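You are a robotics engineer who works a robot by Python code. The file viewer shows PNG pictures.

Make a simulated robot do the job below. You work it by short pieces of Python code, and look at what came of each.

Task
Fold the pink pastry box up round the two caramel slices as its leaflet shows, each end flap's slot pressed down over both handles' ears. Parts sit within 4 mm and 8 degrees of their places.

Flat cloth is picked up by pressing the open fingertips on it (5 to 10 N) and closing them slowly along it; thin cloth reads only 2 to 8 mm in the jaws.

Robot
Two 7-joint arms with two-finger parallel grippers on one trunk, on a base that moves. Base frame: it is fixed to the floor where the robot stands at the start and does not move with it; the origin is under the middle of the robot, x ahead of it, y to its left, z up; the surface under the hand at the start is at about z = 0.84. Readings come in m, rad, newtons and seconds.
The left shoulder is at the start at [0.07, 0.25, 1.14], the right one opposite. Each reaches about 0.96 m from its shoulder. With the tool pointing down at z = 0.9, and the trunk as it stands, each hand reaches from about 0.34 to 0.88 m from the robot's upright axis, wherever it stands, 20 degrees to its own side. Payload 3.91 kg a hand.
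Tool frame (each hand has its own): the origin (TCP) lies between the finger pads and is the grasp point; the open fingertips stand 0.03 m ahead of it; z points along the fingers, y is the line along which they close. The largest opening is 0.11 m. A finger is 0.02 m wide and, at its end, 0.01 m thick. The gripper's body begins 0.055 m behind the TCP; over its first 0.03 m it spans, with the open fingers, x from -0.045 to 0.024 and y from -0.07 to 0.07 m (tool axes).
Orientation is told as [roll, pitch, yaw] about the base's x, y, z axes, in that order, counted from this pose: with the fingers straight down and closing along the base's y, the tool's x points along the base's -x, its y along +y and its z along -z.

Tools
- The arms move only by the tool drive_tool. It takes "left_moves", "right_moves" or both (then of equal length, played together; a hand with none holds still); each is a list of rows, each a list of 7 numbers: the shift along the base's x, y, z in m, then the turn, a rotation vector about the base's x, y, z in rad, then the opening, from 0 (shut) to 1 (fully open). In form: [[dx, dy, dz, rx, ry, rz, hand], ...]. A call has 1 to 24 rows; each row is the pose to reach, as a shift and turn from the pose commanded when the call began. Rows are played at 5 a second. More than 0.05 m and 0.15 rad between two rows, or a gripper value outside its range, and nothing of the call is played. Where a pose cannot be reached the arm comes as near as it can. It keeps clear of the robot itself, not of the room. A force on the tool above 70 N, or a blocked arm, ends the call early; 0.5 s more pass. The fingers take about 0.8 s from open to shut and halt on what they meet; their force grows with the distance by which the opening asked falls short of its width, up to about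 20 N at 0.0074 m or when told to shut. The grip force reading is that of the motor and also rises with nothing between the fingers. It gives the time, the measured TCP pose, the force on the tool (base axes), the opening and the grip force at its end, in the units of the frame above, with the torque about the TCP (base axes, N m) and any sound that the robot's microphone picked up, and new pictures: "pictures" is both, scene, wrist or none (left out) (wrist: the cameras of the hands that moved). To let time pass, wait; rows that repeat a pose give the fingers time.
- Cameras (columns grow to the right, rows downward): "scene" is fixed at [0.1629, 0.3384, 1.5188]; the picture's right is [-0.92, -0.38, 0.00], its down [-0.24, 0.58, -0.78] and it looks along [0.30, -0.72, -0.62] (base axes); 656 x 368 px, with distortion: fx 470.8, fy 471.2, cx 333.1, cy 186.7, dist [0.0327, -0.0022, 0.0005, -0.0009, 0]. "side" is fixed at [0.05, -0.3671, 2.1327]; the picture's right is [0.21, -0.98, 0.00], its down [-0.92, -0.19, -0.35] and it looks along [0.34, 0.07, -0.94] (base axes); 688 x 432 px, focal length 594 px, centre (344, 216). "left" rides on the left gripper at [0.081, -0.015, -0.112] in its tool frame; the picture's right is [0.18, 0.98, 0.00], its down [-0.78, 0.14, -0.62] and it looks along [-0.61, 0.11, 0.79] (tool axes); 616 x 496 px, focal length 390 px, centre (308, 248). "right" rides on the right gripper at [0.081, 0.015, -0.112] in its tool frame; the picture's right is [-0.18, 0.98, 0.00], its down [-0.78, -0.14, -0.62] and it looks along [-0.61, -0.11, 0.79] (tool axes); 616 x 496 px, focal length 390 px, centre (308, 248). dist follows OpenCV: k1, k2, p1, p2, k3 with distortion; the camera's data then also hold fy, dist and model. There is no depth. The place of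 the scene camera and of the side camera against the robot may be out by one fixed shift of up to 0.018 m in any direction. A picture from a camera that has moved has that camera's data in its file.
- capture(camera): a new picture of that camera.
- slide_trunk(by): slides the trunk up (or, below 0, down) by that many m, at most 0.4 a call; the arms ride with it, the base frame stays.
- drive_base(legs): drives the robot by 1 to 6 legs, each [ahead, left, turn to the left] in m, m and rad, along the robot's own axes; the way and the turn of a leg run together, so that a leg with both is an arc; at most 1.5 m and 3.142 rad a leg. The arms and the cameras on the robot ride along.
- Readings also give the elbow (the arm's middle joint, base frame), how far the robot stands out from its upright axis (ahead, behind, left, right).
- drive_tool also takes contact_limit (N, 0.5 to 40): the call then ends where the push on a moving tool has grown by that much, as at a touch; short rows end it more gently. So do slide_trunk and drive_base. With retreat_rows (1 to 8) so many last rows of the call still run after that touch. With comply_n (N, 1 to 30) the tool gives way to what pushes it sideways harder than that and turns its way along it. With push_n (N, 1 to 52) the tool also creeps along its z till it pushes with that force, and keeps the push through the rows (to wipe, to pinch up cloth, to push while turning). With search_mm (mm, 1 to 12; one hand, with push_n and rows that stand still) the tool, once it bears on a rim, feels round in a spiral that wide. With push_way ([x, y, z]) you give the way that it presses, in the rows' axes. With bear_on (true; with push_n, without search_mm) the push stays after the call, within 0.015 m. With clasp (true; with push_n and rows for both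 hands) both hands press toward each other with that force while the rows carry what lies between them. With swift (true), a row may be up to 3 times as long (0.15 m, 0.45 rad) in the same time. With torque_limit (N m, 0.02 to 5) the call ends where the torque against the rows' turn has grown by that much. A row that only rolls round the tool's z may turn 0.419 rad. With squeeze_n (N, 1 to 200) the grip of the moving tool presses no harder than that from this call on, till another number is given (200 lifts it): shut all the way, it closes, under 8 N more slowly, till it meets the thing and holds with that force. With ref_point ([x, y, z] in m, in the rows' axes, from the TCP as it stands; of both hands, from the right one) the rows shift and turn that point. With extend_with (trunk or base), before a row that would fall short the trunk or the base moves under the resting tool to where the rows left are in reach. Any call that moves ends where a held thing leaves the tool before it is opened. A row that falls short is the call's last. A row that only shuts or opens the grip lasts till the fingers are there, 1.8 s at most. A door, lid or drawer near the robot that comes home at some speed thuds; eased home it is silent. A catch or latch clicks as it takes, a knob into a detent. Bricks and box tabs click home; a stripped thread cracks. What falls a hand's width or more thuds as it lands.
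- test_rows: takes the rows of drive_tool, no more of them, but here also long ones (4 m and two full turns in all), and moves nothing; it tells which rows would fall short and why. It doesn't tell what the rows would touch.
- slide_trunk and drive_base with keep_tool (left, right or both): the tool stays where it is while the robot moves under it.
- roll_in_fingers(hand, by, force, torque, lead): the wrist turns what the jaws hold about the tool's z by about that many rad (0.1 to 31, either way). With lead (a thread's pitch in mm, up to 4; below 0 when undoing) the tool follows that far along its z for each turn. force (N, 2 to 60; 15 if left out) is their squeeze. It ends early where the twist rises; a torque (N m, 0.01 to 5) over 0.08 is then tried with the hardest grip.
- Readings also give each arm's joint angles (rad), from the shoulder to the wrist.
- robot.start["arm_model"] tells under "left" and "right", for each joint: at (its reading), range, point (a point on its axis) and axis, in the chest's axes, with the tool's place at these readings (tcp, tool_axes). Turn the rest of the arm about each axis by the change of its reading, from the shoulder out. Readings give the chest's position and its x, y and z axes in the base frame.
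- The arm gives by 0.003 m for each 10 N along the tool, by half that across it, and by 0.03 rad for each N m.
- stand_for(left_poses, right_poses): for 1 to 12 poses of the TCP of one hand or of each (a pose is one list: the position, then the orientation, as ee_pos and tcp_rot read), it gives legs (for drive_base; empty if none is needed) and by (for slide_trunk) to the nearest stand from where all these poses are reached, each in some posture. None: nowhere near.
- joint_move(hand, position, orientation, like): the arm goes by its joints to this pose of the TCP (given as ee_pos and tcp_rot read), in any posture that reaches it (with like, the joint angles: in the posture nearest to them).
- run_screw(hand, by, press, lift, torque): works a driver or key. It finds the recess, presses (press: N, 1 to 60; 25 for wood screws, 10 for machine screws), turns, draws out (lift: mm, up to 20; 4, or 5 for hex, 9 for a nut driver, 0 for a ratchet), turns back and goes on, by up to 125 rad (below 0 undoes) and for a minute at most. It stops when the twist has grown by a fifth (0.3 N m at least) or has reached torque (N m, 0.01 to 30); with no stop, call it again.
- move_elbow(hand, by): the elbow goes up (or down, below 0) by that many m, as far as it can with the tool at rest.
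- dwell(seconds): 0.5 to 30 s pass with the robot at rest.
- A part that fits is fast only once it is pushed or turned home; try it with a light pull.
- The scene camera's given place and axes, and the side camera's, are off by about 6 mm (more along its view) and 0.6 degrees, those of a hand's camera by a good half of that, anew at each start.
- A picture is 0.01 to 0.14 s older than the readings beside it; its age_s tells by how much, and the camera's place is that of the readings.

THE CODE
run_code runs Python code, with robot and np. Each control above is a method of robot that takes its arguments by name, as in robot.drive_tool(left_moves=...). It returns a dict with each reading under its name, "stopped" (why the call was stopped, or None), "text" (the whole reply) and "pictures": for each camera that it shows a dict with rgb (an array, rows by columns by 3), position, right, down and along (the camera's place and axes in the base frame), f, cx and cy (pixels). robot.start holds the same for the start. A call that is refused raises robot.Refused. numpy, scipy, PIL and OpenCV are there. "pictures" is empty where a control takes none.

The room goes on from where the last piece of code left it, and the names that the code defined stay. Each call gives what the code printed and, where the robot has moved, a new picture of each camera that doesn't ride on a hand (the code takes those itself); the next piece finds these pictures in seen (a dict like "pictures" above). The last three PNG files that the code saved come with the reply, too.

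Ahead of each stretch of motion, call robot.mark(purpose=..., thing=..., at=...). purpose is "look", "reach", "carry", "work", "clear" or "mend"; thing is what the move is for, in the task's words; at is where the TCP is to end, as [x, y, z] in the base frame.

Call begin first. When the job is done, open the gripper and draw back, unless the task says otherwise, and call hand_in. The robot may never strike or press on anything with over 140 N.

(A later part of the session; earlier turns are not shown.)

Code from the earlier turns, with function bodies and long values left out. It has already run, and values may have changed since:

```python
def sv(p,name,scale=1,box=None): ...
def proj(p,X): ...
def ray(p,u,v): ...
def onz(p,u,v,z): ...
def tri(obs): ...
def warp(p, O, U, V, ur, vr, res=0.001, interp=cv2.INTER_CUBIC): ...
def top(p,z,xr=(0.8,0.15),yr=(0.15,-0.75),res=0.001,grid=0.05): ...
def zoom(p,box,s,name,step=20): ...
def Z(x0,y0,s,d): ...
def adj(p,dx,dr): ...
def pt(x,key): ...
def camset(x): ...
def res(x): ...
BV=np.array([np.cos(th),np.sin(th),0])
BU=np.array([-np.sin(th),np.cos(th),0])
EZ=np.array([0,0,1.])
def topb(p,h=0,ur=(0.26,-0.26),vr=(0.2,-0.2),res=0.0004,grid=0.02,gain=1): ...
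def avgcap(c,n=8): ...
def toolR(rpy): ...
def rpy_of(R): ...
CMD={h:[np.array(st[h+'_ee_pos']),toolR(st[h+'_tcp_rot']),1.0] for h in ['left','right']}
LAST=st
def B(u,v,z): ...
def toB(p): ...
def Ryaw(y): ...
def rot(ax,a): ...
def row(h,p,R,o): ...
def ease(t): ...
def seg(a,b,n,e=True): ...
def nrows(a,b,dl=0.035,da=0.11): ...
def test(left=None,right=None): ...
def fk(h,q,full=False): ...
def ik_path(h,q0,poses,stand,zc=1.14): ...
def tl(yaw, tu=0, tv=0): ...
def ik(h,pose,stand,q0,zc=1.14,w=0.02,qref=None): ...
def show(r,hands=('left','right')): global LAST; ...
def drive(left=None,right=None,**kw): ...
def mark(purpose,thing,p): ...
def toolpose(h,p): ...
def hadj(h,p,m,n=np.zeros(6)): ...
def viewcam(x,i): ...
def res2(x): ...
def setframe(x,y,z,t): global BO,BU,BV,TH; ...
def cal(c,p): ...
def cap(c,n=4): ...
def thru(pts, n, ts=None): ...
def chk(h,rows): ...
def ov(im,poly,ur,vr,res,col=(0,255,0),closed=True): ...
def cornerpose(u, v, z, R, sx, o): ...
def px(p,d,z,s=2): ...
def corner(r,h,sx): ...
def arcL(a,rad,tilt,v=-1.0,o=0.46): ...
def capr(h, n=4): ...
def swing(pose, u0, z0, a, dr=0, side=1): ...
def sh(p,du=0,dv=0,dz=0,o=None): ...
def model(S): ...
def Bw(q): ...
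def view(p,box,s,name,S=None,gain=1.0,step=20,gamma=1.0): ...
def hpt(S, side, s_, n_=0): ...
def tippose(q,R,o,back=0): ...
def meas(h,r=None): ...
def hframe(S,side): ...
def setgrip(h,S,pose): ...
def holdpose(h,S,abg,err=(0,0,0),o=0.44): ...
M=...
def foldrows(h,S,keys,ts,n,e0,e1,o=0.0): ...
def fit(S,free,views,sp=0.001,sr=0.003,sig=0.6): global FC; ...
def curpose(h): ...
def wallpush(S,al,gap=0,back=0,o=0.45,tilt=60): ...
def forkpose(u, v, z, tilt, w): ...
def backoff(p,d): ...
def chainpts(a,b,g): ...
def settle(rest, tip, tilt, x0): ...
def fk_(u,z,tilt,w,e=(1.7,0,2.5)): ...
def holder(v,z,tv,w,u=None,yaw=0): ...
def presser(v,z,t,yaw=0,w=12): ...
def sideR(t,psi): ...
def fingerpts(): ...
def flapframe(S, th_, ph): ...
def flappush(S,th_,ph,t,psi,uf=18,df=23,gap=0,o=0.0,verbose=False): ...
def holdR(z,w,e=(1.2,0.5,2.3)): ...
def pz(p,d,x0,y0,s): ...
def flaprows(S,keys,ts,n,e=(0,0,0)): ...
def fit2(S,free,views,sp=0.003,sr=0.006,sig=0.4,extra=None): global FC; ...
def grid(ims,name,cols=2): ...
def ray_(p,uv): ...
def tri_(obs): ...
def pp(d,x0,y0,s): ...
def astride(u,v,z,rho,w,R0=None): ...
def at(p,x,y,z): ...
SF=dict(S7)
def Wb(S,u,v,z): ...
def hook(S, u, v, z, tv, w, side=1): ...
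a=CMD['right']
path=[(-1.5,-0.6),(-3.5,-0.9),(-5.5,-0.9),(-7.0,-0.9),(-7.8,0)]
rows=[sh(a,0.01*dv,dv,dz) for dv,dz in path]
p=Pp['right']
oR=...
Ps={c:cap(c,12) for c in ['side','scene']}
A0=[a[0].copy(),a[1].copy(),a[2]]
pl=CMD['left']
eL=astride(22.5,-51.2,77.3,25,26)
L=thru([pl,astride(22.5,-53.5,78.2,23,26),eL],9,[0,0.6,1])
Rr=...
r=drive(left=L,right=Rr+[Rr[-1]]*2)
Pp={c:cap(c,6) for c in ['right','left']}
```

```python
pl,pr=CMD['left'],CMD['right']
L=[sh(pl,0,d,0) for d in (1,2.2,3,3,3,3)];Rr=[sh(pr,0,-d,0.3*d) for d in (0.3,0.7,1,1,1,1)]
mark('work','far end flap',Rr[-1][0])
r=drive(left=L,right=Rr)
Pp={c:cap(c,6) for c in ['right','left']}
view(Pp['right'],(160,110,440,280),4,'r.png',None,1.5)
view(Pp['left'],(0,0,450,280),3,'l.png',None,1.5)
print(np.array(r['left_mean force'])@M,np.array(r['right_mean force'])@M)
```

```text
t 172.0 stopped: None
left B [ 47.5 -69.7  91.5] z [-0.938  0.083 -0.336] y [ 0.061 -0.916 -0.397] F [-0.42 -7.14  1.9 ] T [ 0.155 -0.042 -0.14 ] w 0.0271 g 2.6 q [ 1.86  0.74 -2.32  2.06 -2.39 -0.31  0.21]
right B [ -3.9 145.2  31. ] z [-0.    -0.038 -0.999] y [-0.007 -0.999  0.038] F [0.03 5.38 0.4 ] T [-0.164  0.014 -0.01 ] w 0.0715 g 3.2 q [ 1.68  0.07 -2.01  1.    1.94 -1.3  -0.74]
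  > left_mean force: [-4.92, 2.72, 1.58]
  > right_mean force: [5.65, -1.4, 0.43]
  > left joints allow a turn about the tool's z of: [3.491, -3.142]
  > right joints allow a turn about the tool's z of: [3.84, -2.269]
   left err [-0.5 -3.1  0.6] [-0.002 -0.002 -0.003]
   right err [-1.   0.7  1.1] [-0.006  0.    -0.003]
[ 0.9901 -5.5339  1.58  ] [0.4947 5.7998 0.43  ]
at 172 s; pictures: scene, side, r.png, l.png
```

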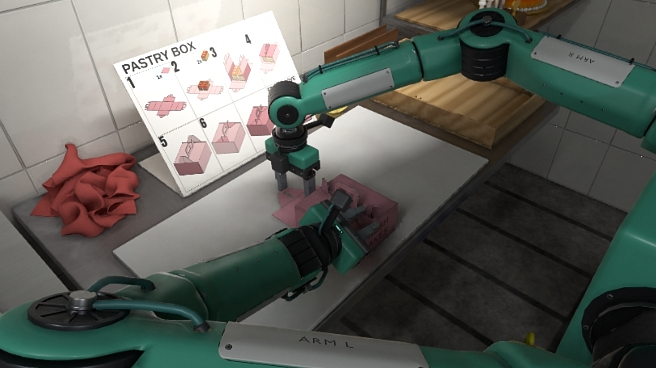

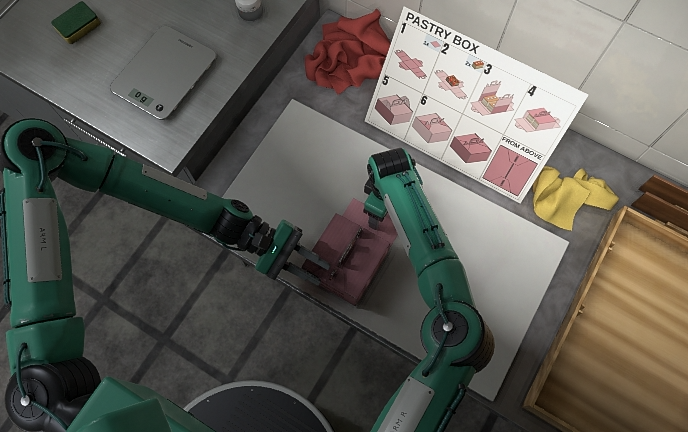

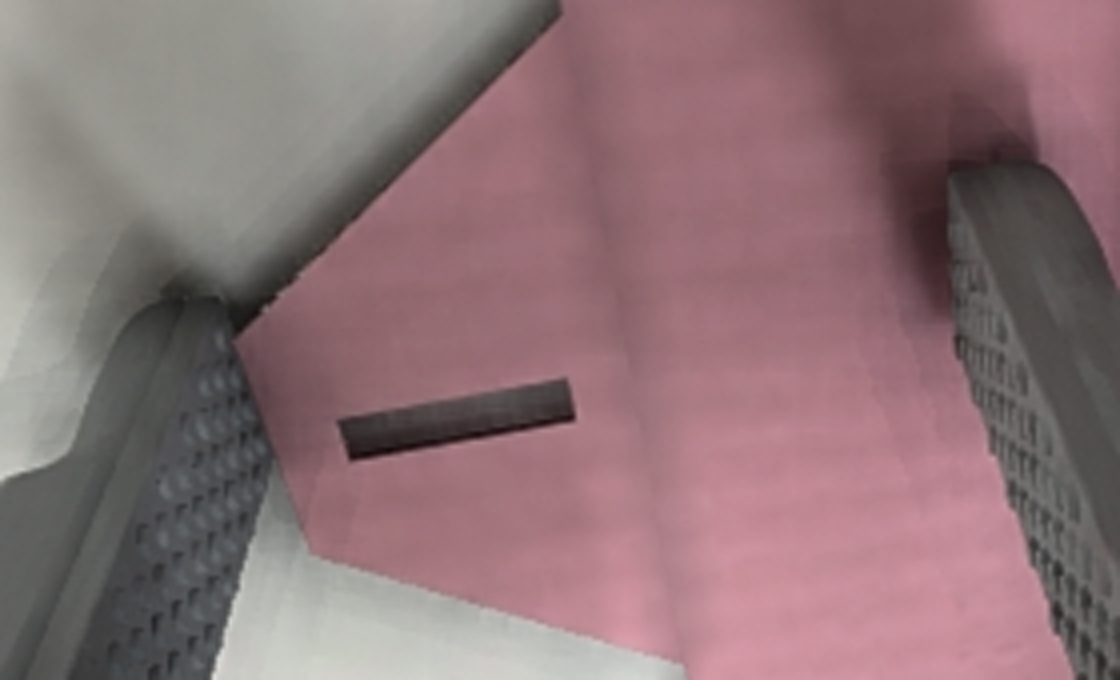

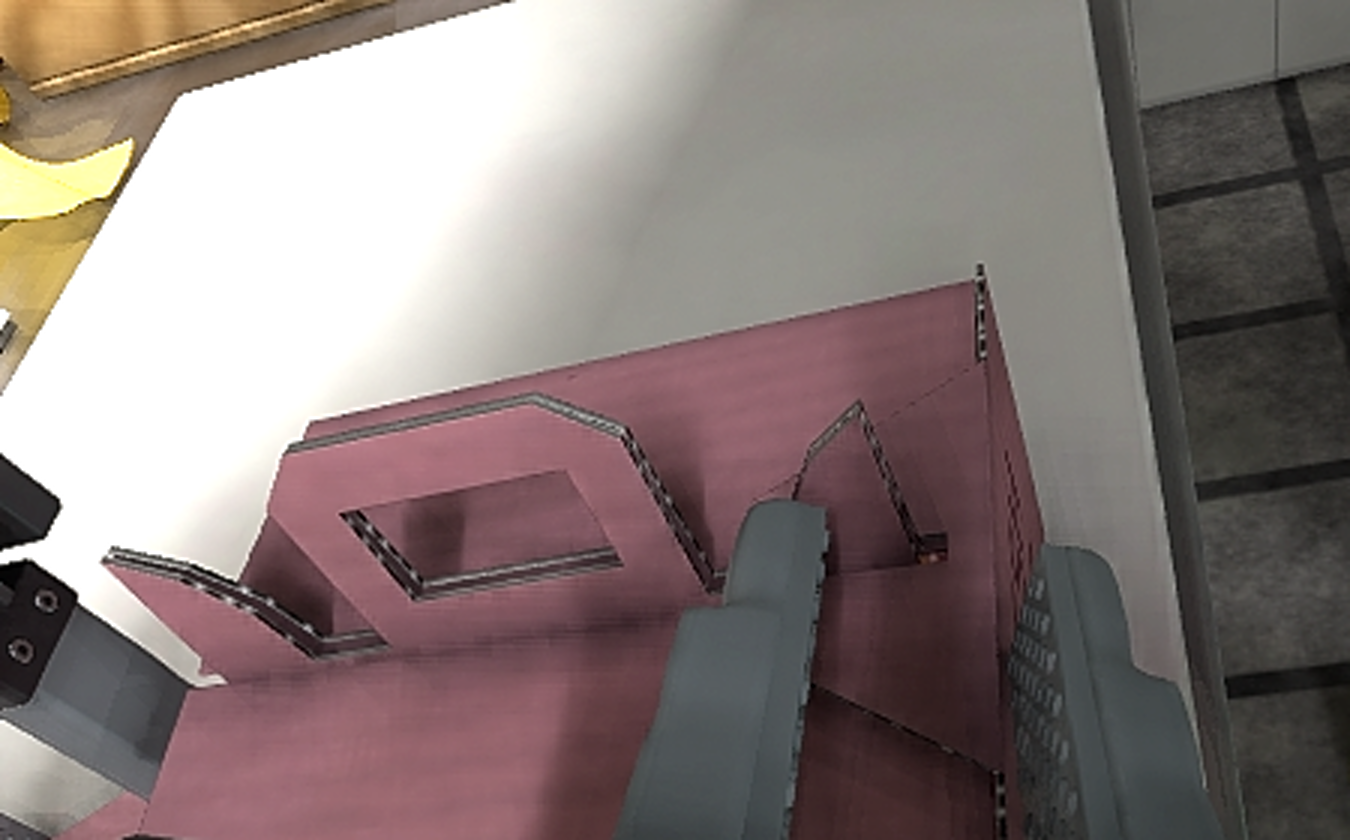

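```python
a=CMD['right'];A1=[a[0].copy(),a[1].copy(),a[2]]
path=[]
for ph,itf in ((1.5,0.2),(3.5,0.4),(6.5,0.6),(10,0.8),(14,1.0),(19,1.2),(24,1.4),(29,1.6),(33,1.8)):
    t=np.radians(ph);path.append((-39.2*(1-np.cos(t))-itf,39.2*np.sin(t)))
print(np.round(path,1).tolist())
rows=[sh(a,0.01*dv,dv,dz) for dv,dz in path]
mark('work','far end flap',rows[-1][0])
r=drive(right=rows);show(r,['left'])
Pp={c:cap(c,6) for c in ['right','left']}
view(Pp['right'],(100,0,616,330),2,'r.png',None,1.5)
view(Pp['left'],(0,0,450,280),3,'l.png',None,1.5)
```

```text
[[-0.2, 1.0], [-0.5, 2.4], [-0.9, 4.4], [-1.4, 6.8], [-2.2, 9.5], [-3.3, 12.8], [-4.8, 15.9], [-6.5, 19.0], [-8.1, 21.3]]
t 174.2 stopped: None
right B [ -3.3 136.7  52.5] z [-0.    -0.04  -0.999] y [-0.007 -0.999  0.04 ] F [-0.23  4.3   1.1 ] T [-0.177  0.007 -0.01 ] w 0.071 g 1.2 q [ 1.72  0.09 -1.99  1.05  1.94 -1.32 -0.71]
  > right joints allow a turn about the tool's z of: [3.84, -2.269]
   right err [-0.4  0.3  1.3] [-0.004  0.    -0.003]
t 174.2 stopped: None
left B [ 47.6 -69.7  91.3] z [-0.938  0.082 -0.337] y [ 0.063 -0.915 -0.397] F [ 0.41 -4.68  1.5 ] T [ 0.111 -0.017 -0.12 ] w 0.0267 g 1.6 q [ 1.86  0.74 -2.32  2.06 -2.39 -0.31  0.21]
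  > right joints allow a turn about the tool's z of: [3.84, -2.269]
at 174 s; pictures: scene, side, r.png, l.png
```

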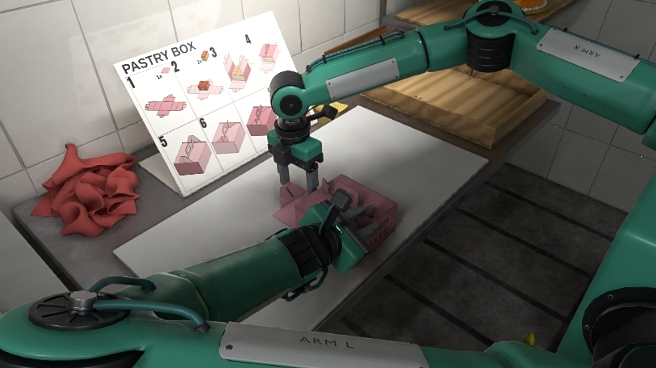

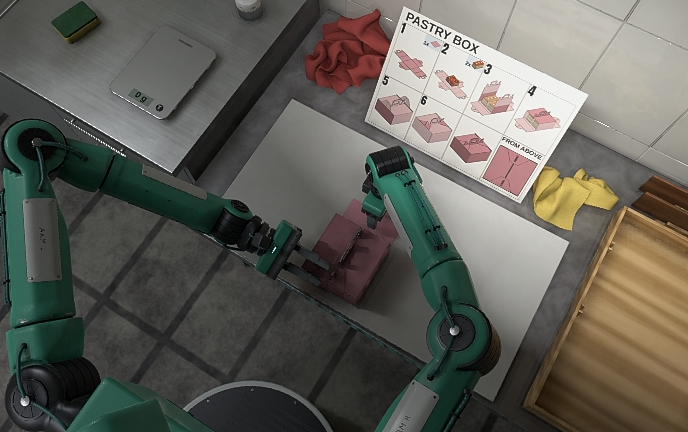

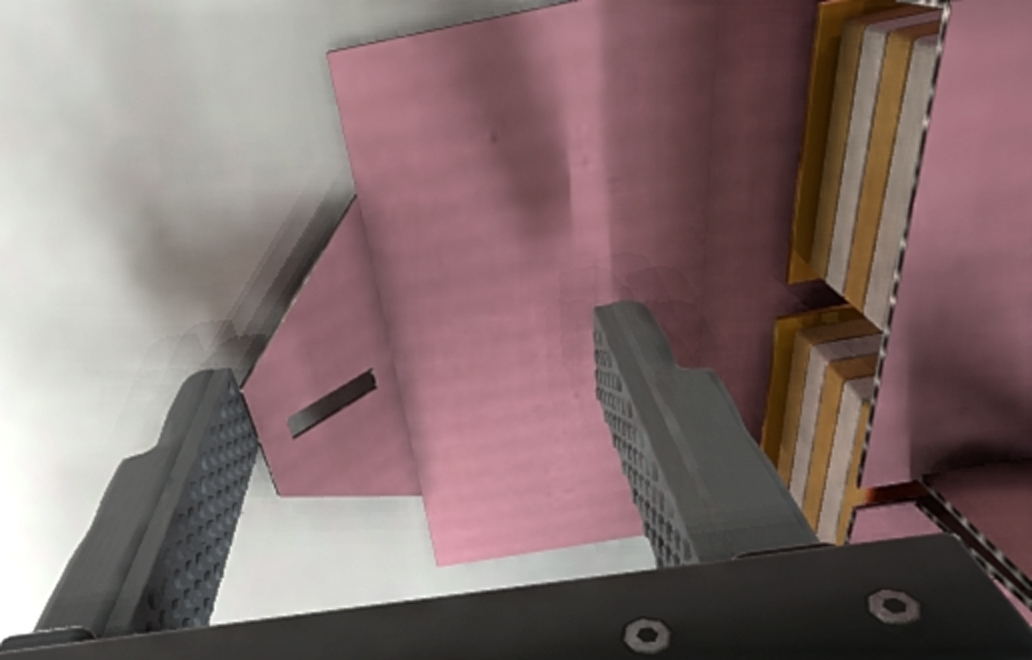

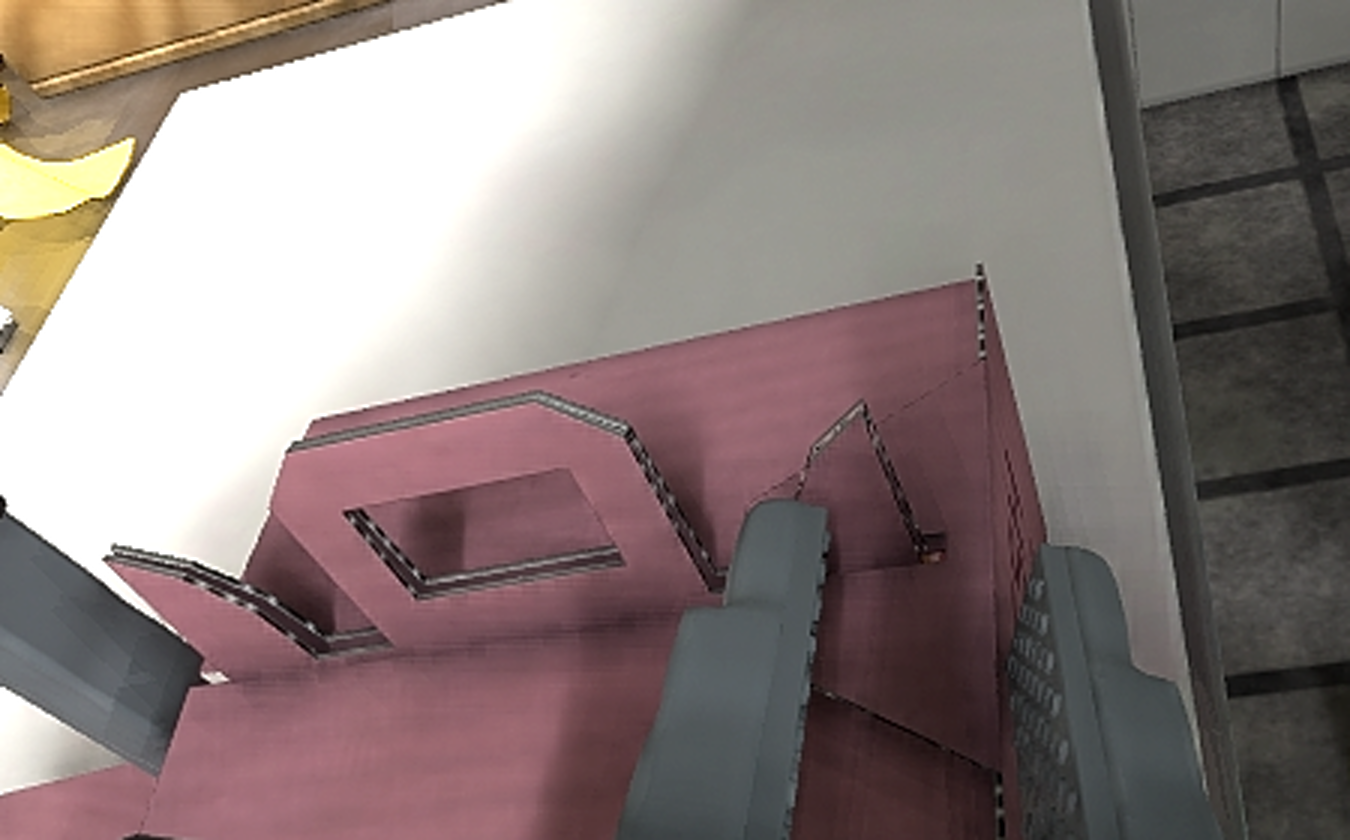

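```python
p=Pp['right']
oR=pp({('ft',-1,1):(243,388),('ft',1,1):(278,494),('fb',-1,1):(356,195),('ew',-1,1):(328,51),('ew',1,1):(437,565),('fb',1,1):(421,494)},100,0,2)
T_=dict(SF);T_.update(fF=35,dv=-2)
T_=fit2(T_,['du','dv','yaw','fF'],[(p,oR)],sp=1e-6,sr=1e-6)
SF.update(du=T_['du']+1.8,dv=T_['dv']-0.7,yaw=T_['yaw'])
def own(S,X):
    d=np.asarray(X)-B(S['du'],S['dv'],0);R=rot(EZ,np.radians(S['yaw']));return np.array([d@(R@BU),d@(R@BV),d[2]])*1000
def padpos(S,r=None,side=1):
    r=LAST if r is None else r
    return own(S,np.array(r['right_ee_pos'])+toolR(r['right_tcp_rot'])@np.array([0,-side*r['right_grip_width']/2,0.030]))
c=CMD['right'];print('pad measured',padpos(SF).round(1),'commanded',own(SF,c[0]+c[1]@np.array([0,-0.035,0.030])).round(1))
```

```text
rms 0.69 {'du': '4.7+-0.3', 'dv': '-2.4+-0.1', 'yaw': '-0.2+-0.1', 'fF': '41.4+-0.4'} [ 0. -0.  0.  0. -0.  0.]
pad measured [ -8.9 174.1  21.1] commanded [ -8.5 173.2  19.7]
at 174 s; pictures: none, as the robot has not moved
```

```python
ER=(0.4,-0.3,-1.2)
def hk(u,v,z,tv,w,side=1): return sh(hook(SF,u,v,z,tv,w,side),*ER)
keys=[(-9,171,23.5,2.7,70),(-9,167.5,26,2.7,70),(-9.3,163.5,27,2.7,70),(-10,158.5,26.5,3,62),(-11.5,152.5,25.5,3.5,52),(-13,146.5,24.5,4.5,42),(-14.5,141,23.5,5.5,33),(-16,136,22,7,26),(-17,131.5,20,8,26),(-17,128.5,17.8,8,26),
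      (-17.3,133,19.5,7,26),(-17.6,141,20.5,5,26),(-18,149,19.5,2.5,26),(-18,155,17.5,0.7,26),(-18,156.5,17,0,22)]
rows=[hk(*k) for k in keys]
for q in rows: print(own(SF,q[0]).round(1),round(q[2]*110))
pl=CMD['left'];L=[pl]*3+[sh(pl,0,-d,0) for d in (1,2,2.7)]
print(chk('right',rows),test(right=rows))
mark('work','far end flap',rows[-1][0])
r=drive(left=L,right=rows)
Pp={c:cap(c,6) for c in ['right','left']}
view(Pp['right'],(100,0,616,330),2,'r.png',None,1.5)
view(Pp['left'],(0,0,450,280),3,'l.png',None,1.5)
print(padpos(SF).round(1))
```

```text
[ -8.6 137.2  53.9] 70
[ -8.6 133.7  56.4] 70
[ -8.9 129.7  57.4] 70
[ -9.6 128.8  56.9] 62
[-11.1 128.1  55.8] 52
[-12.6 127.6  54.9] 42
[-14.1 127.1  53.7] 33
[-15.6 126.5  52.2] 26
[-16.6 122.5  50.3] 26
[-16.6 119.5  48.1] 26
[-16.9 123.5  49.7] 26
[-17.2 130.4  50.3] 26
[-17.6 137.   48.8] 26
[-17.6 142.1  46.5] 26
[-17.6 145.2  45.8] 22
[0.007 0.044] every row is in reach
t 177.6 stopped: None
left B [ 47.1 -68.7  91.1] z [-0.937  0.089 -0.338] y [ 0.057 -0.914 -0.401] F [ 0.32 -0.    0.7 ] T [ 0.006  0.019 -0.01 ] w 0.026 g 0.1 q [ 1.86  0.75 -2.31  2.07 -2.39 -0.3   0.2 ]
right B [-11.9 141.5  47. ] z [ 0.003 -0.001 -1.   ] y [ 0.004 -1.     0.001] F [-0.03  0.22  0.1 ] T [ 0.003  0.009 -0.01 ] w 0.0219 g 0.7 q [ 1.73  0.12 -2.02  1.09  1.92 -1.27 -0.68]
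  > left joints allow a turn about the tool's z of: [3.491, -3.142]
  > right joints allow a turn about the tool's z of: [3.84, -2.269]
   left err [-0.9  0.6  0.2] [-0.006  0.001  0.002]
   right err [-0.3 -0.5  1.2] [ 0.001  0.003 -0.   ]
[-17.8 155.6  17. ]
at 178 s; pictures: scene, side, r.png, l.png
```

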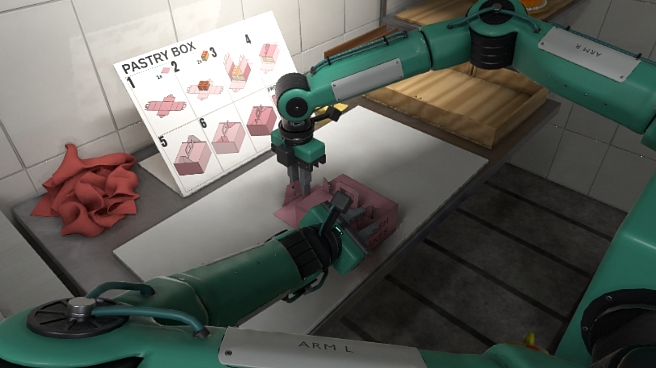

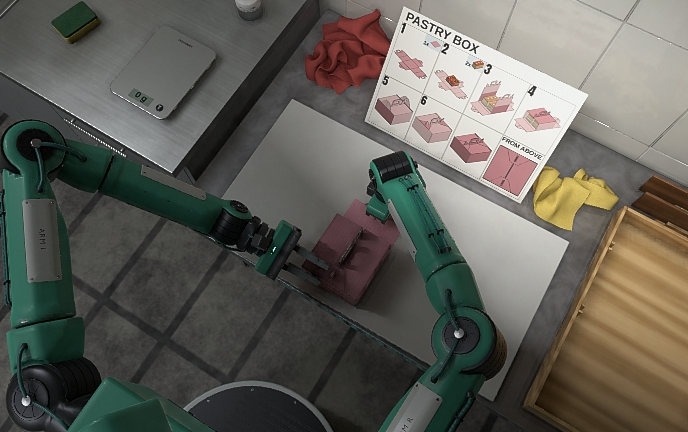

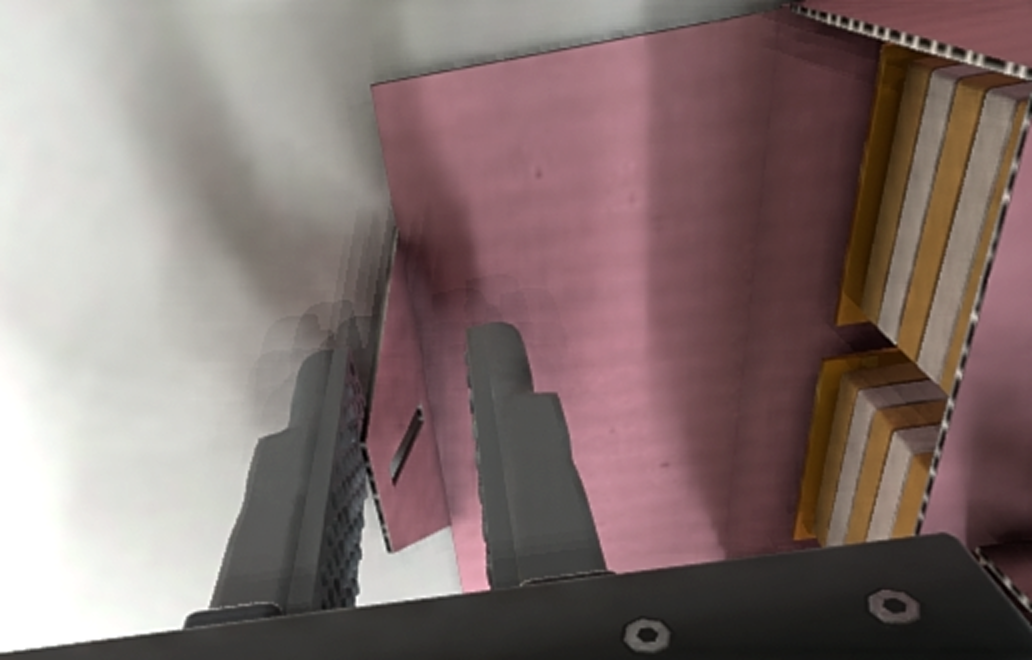

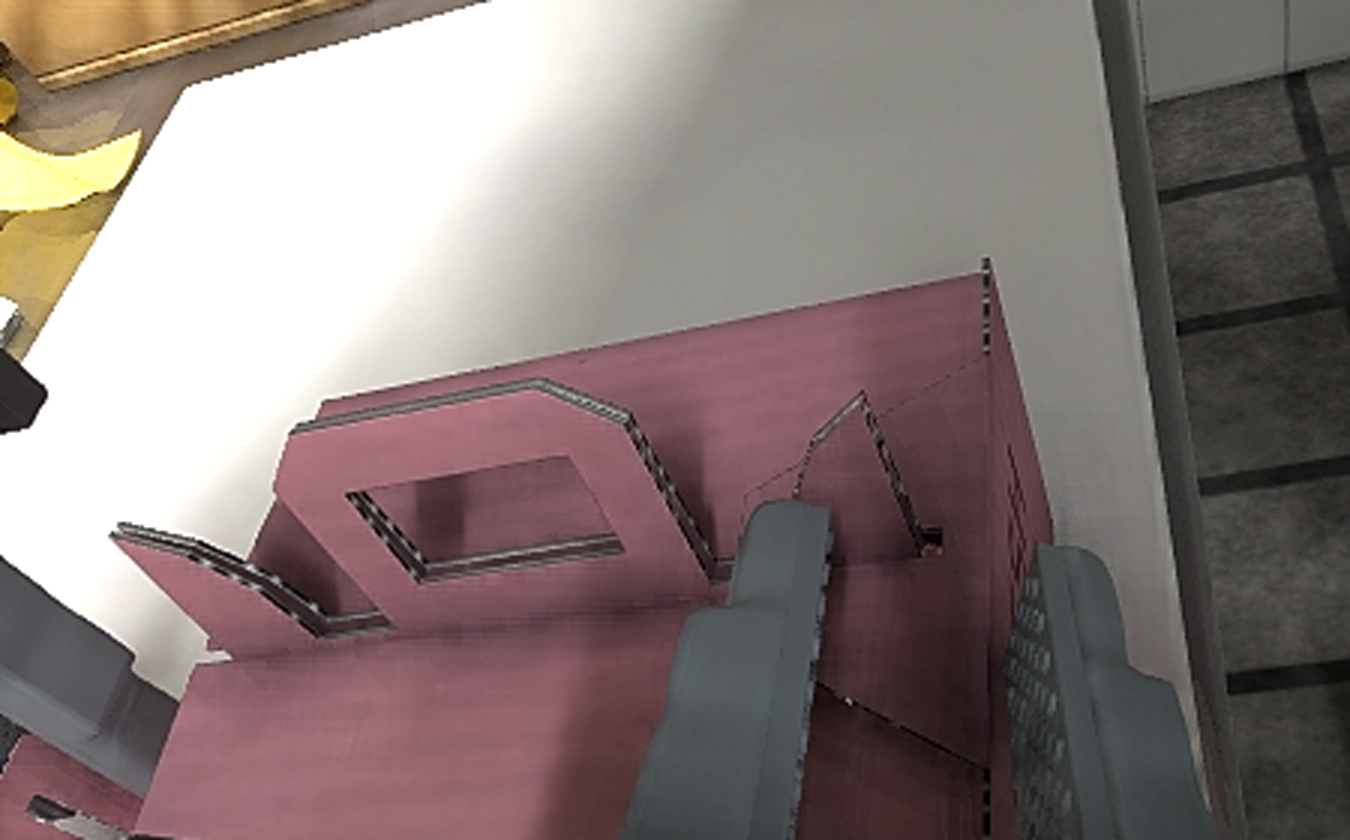

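```python
p=Pp['right']
oR=pp({('ft',-1,1):(366,446),('ft',1,1):(392,552),('fb',-1,1):(398,228),('ew',-1,1):(371,86),('fb',1,1):(451,525),('s0',1,1):(425,421),('s1',1,1):(395,486)},100,0,2)
T_=dict(T_);T_.update(fF=75)
T_=fit2(T_,['du','dv','yaw','fF'],[(p,oR)],sp=1e-6,sr=1e-6)
view(p,(100,0,616,330),2,'r.png',T_,1.5)
SF.update(du=T_['du']+1.8,dv=T_['dv']-0.7,yaw=T_['yaw'])
print(padpos(SF,side=0).round(1))
```

```text
rms 0.98 {'du': '2.7+-0.3', 'dv': '-3.5+-0.1', 'yaw': '-1.1+-0.1', 'fF': '75.1+-0.2'} [-0.  0.  0.  0. -0.  0.]
[-13.5 146.   17. ]
at 178 s; pictures: r.png
```

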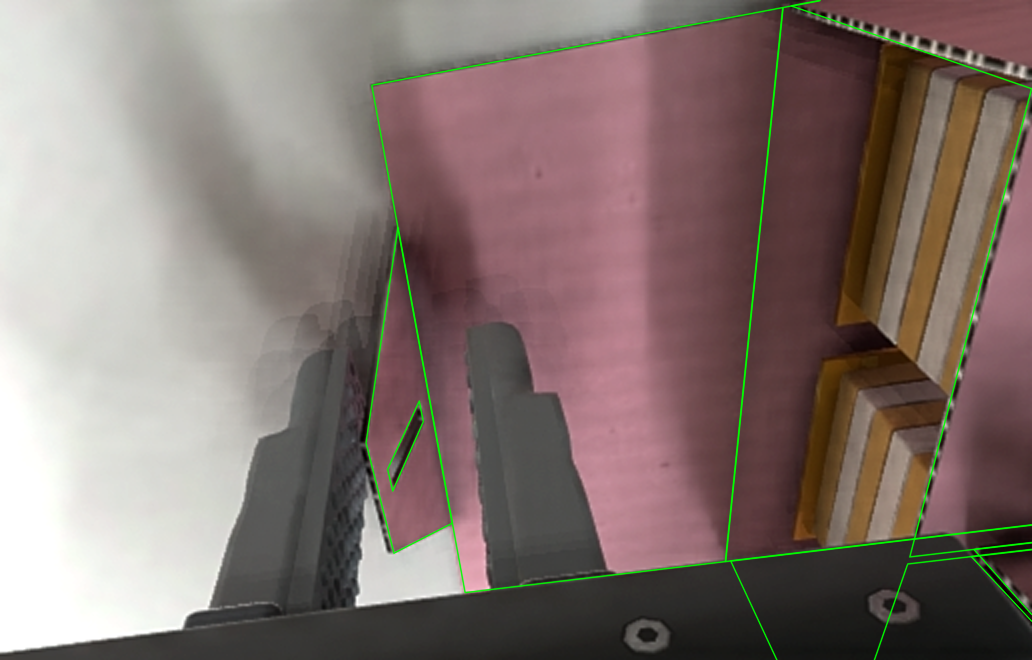

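```python
ER=(0.3,0.2,-1.2)
def pinchF(th_,ps_,w=0,u=-18.5,d=17.4):
    a,b=np.radians([th_,ps_]);H=np.array([72+72.7*np.cos(a),-0.4+72.7*np.sin(a)])
    q=H+d*np.array([np.cos(b),np.sin(b)])+0.4*np.array([np.sin(b),-np.cos(b)])
    return hk(u,q[0],q[1],-(ps_-90),w,0)
rows=[pinchF(0,90,18,-16),pinchF(0,90,12,-18.5),pinchF(0,90,0),pinchF(0,90,0)]
for t in np.linspace(0,1,17)[1:]:
    s=0.35*t+0.65*ease(t);rows.append(pinchF(90*s,90+12*s**1.5))
for q in rows[::2]: print(own(SF,q[0]).round(1),(q[1][:,2]@M).round(2))
print(chk('right',rows),test(right=rows))
mark('work','far end wall',rows[-1][0])
r=drive(right=rows+[rows[-1]],squeeze_n=6);show(r,['left'])
Pp={c:cap(c,6) for c in ['right','left']}
T2=dict(T_);T2.update(eF=90,fF=102)
view(Pp['right'],(100,0,616,330),2,'r.png',T2,1.5)
view(Pp['left'],(0,0,450,280),3,'l.png',None,1.5)
print(padpos(SF,side=0).round(1))
```

```text
[-15.7 145.3  45.8] [ 0.  0. -1.]
[-18.2 145.3  45.8] [ 0.  0. -1.]
[-18.2 145.2  49.1] [-0.  0. -1.]
[-18.2 143.4  60.1] [-0.    0.01 -1.  ]
[-18.2 138.   74.7] [-0.    0.03 -1.  ]
[-18.2 127.5  90.1] [-0.    0.06 -1.  ]
[-18.2 112.5 103.3] [-0.    0.09 -1.  ]
[-18.2  95.2 112.1] [-0.    0.13 -0.99]
[-18.2  78.8 116.5] [-0.    0.17 -0.99]
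[-18.2  66.5 117.6] [-0.    0.2  -0.98]
[0.01 0.02] every row is in reach
t 183.2 stopped: None
right B [-14.8  57.5 119.1] z [-0.005  0.204 -0.979] y [ 0.023 -0.979 -0.205] F [ 0.32  0.95 -1.5 ] T [-0.038  0.045 -0.03 ] w 0.0007 g 11.4 q [ 1.97  0.25 -2.05  1.61  1.75 -1.14 -0.28]
  > right joints allow a turn about the tool's z of: [3.491, -2.618]
   right err [ 0.1 -0.7  1.5] [ 0.003  0.    -0.004]
t 183.2 stopped: None
left B [ 47.  -68.7  90.9] z [-0.937  0.089 -0.338] y [ 0.057 -0.915 -0.4  ] F [ 1.38 -1.53 -0.1 ] T [ 0.035  0.009 -0.02 ] w 0.026 g 0.6 q [ 1.85  0.75 -2.31  2.07 -2.39 -0.3   0.2 ]
  > right joints allow a turn about the tool's z of: [3.491, -2.618]
[-18.1  68.2  89.7]
at 183 s; pictures: scene, side, r.png, l.png
```

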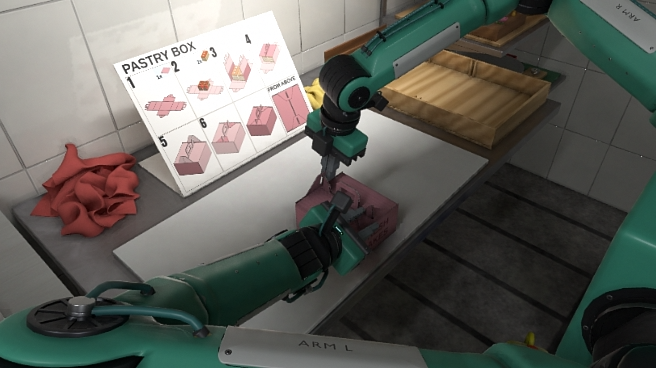

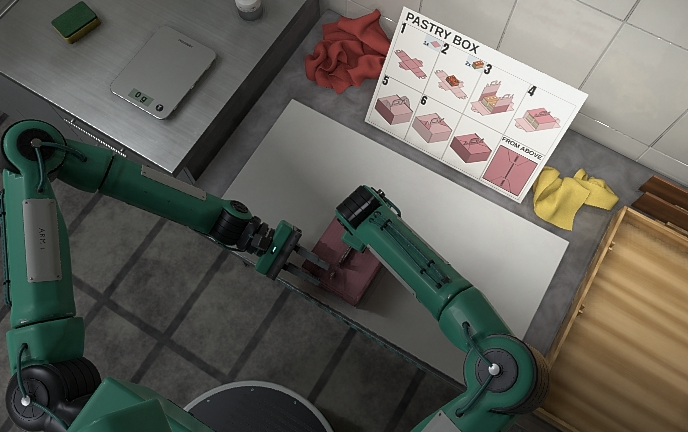

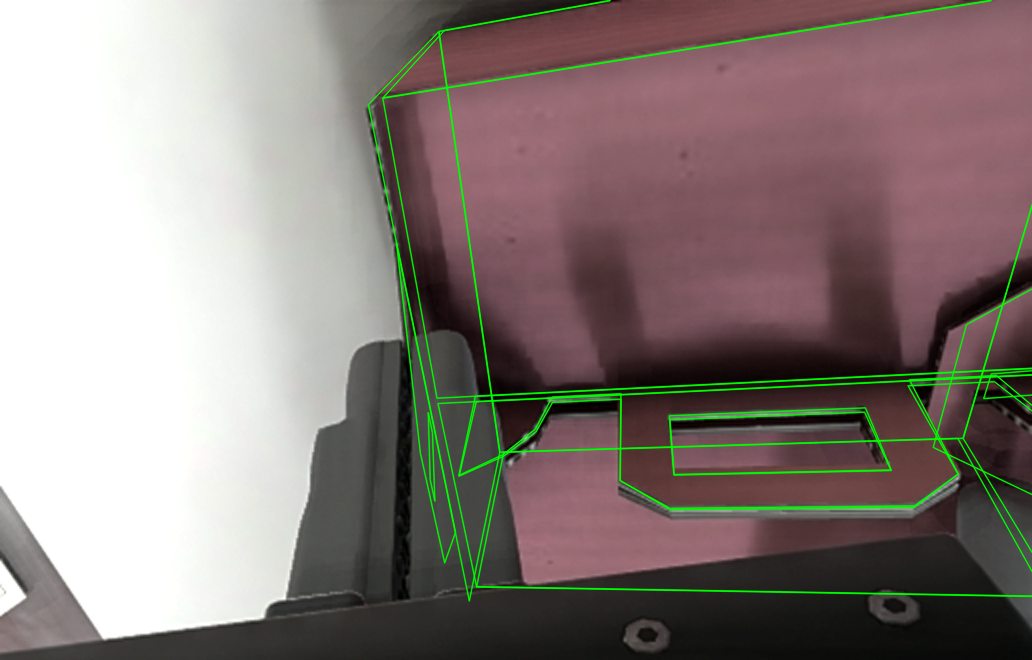

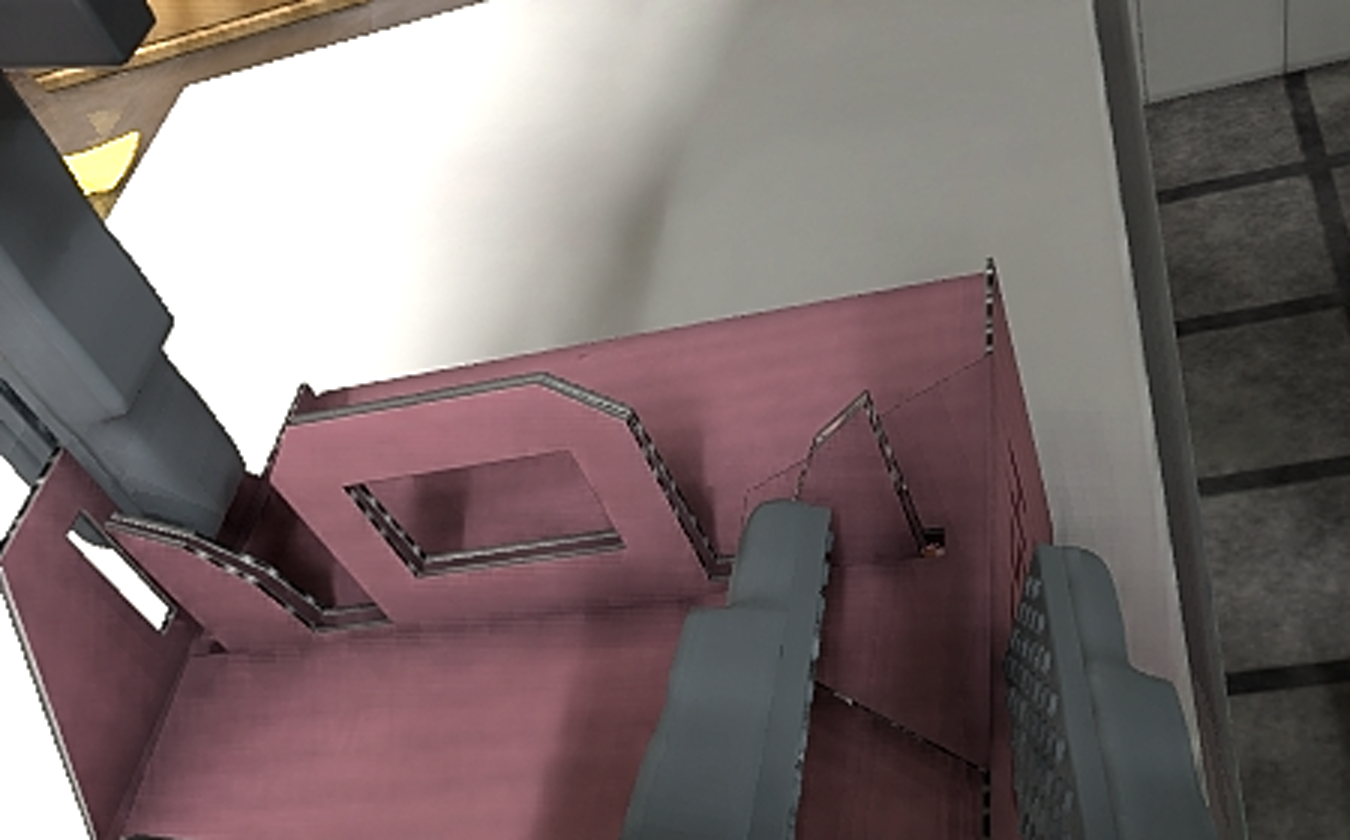

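```python
ER=(0.3,0.4,-2.3)
rows=[pinchF(90,ps_) for ps_ in (103.5,106,108.5,110.5)]
mark('work','far end flap',pinchF(90,125)[0])
r=drive(right=rows);show(r,['left'])
Pp={c:cap(c,8) for c in ['right','left']}
view(Pp['right'],(230,120,400,290),6,'r.png',None,1.8)
view(Pp['left'],(0,130,130,250),9,'l.png',None,1.8)
print(padpos(SF,side=0).round(1))
```

```text
t 184.4 stopped: None
right B [-14.7  51.1 115.7] z [-0.007  0.348 -0.937] y [ 0.02  -0.937 -0.349] F [-0.15  2.06 -1.1 ] T [-0.004 -0.073 -0.07 ] w 0.0007 g 11.1 q [ 2.02  0.24 -2.11  1.72  1.58 -1.05 -0.11]
  > right joints allow a turn about the tool's z of: [3.142, -2.793]
   right err [ 0.  -0.5  1.1] [ 0.002  0.    -0.001]
t 184.4 stopped: None
left B [ 47.  -68.8  91. ] z [-0.937  0.089 -0.338] y [ 0.057 -0.915 -0.4  ] F [ 0.06 -1.08 -0.3 ] T [ 0.006 -0.013 -0.05 ] w 0.0264 g 0.5 q [ 1.86  0.75 -2.32  2.07 -2.39 -0.3   0.2 ]
  > right joints allow a turn about the tool's z of: [3.142, -2.793]
[-18.2  66.2  87.6]
at 184 s; pictures: scene, side, r.png, l.png
```

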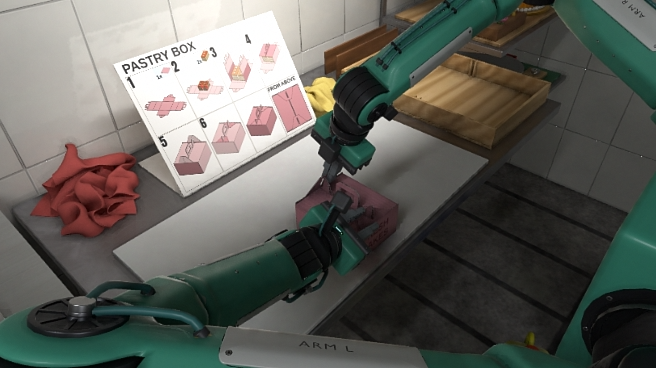

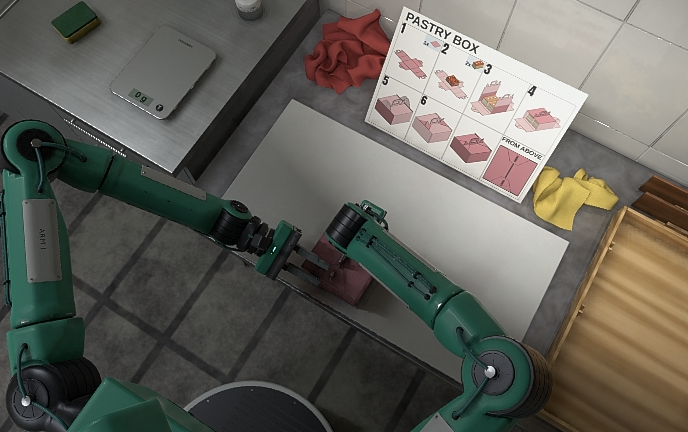

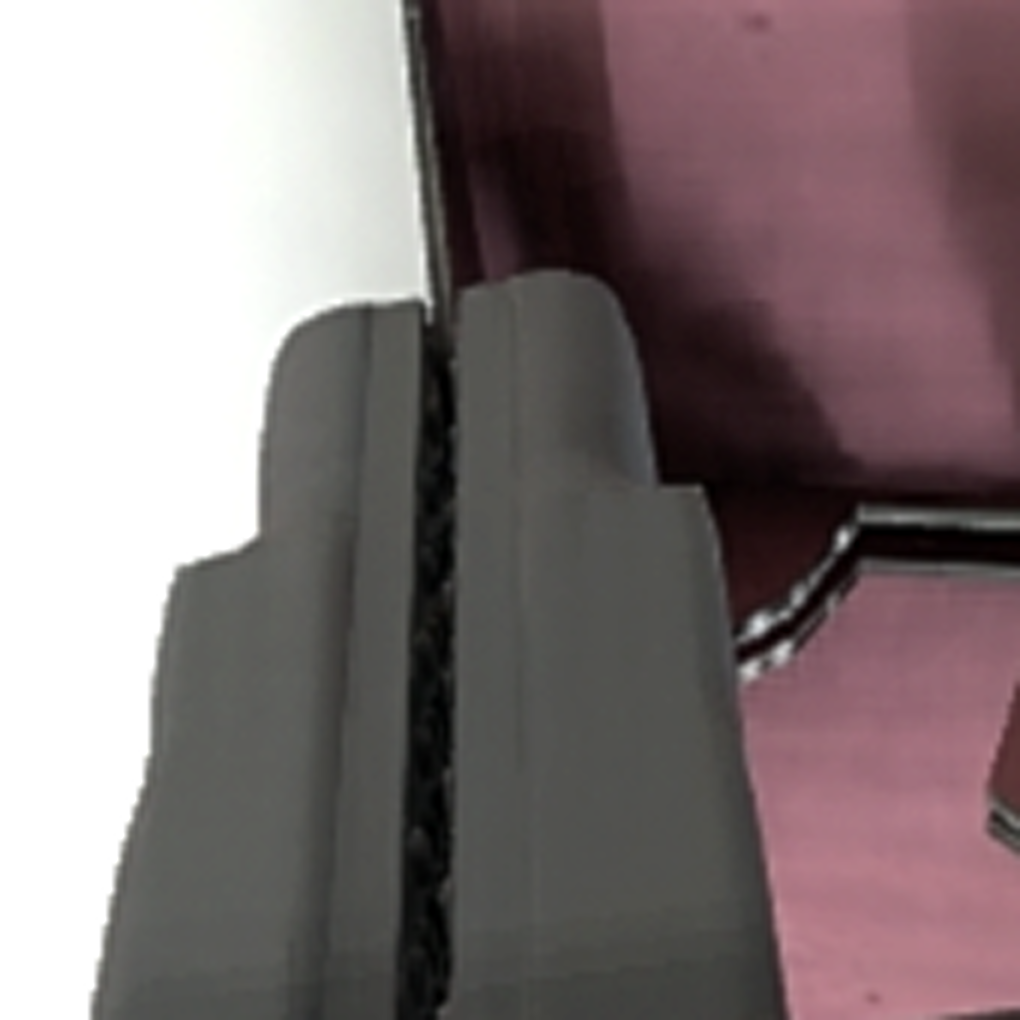

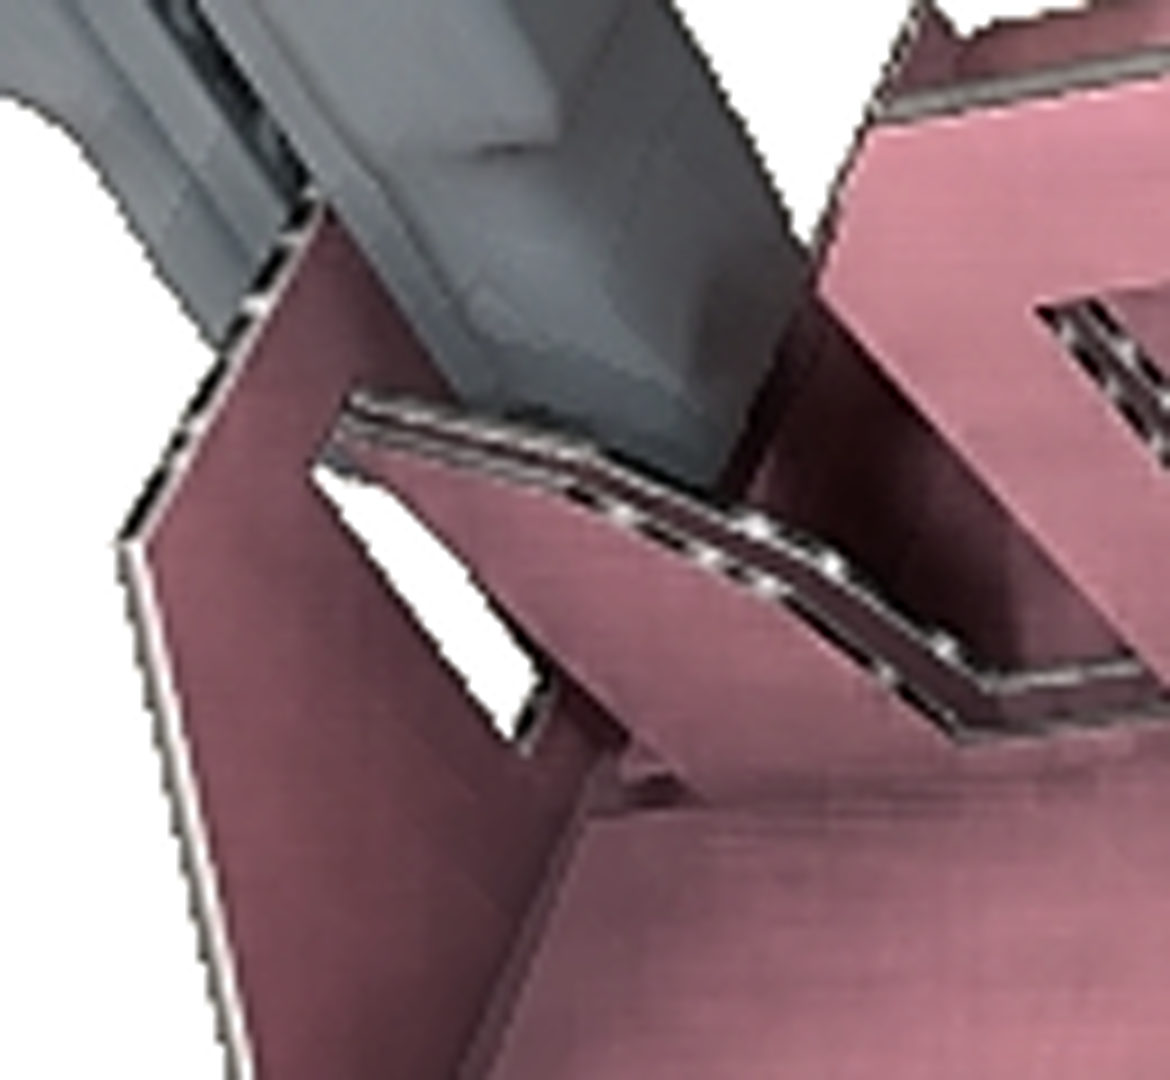

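```python
pl=CMD['left']
print(toB(np.array(LAST['left_ee_pos'])+toolR(LAST['left_tcp_rot'])@np.array([-0.01,-0.013,0.03])).round(1))
L=[sh(pl,0,-0.1*d,-d) for d in (1.2,3,4.8,6.3,7.2,7.2,7.2)]
mark('work','near end flap',L[-1][0])
r=drive(left=L);show(r,['right'])
Pq={c:cap(c,8) for c in ['right','left']}
view(Pq['left'],(0,0,450,280),3,'r.png',None,1.5)
view(Pq['left'],(0,115,130,235),9,'l.png',None,1.8)
```

```text
[ 21.6 -50.3  77.5]
t 185.8 stopped: None
left B [ 48.9 -70.6  86.1] z [-0.939  0.094 -0.331] y [ 0.053 -0.911 -0.408] F [-0.82  1.02  4.3 ] T [-0.118 -0.129  0.   ] w 0.0268 g 1.9 q [ 1.83  0.76 -2.3   2.07 -2.39 -0.3   0.18]
  > left_mean force: [1.24, -0.99, 5.82]
  > right_mean force: [0.58, 0.13, -1.49]
  > left joints allow a turn about the tool's z of: [3.491, -3.142]
   left err [ 0.9 -0.6  2.4] [-0.014 -0.006  0.004]
t 185.8 stopped: None
right B [-14.7  50.8 115.4] z [-0.007  0.348 -0.938] y [ 0.02  -0.937 -0.348] F [ 0.03  0.41 -0.7 ] T [ 0.006 -0.044 -0.08 ] w 0.0007 g 10.8 q [ 2.02  0.24 -2.11  1.72  1.59 -1.05 -0.11]
  > left_mean force: [1.24, -0.99, 5.82]
  > right_mean force: [0.58, 0.13, -1.49]
  > left joints allow a turn about the tool's z of: [3.491, -3.142]
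at 186 s; pictures: scene, side, r.png, l.png
```

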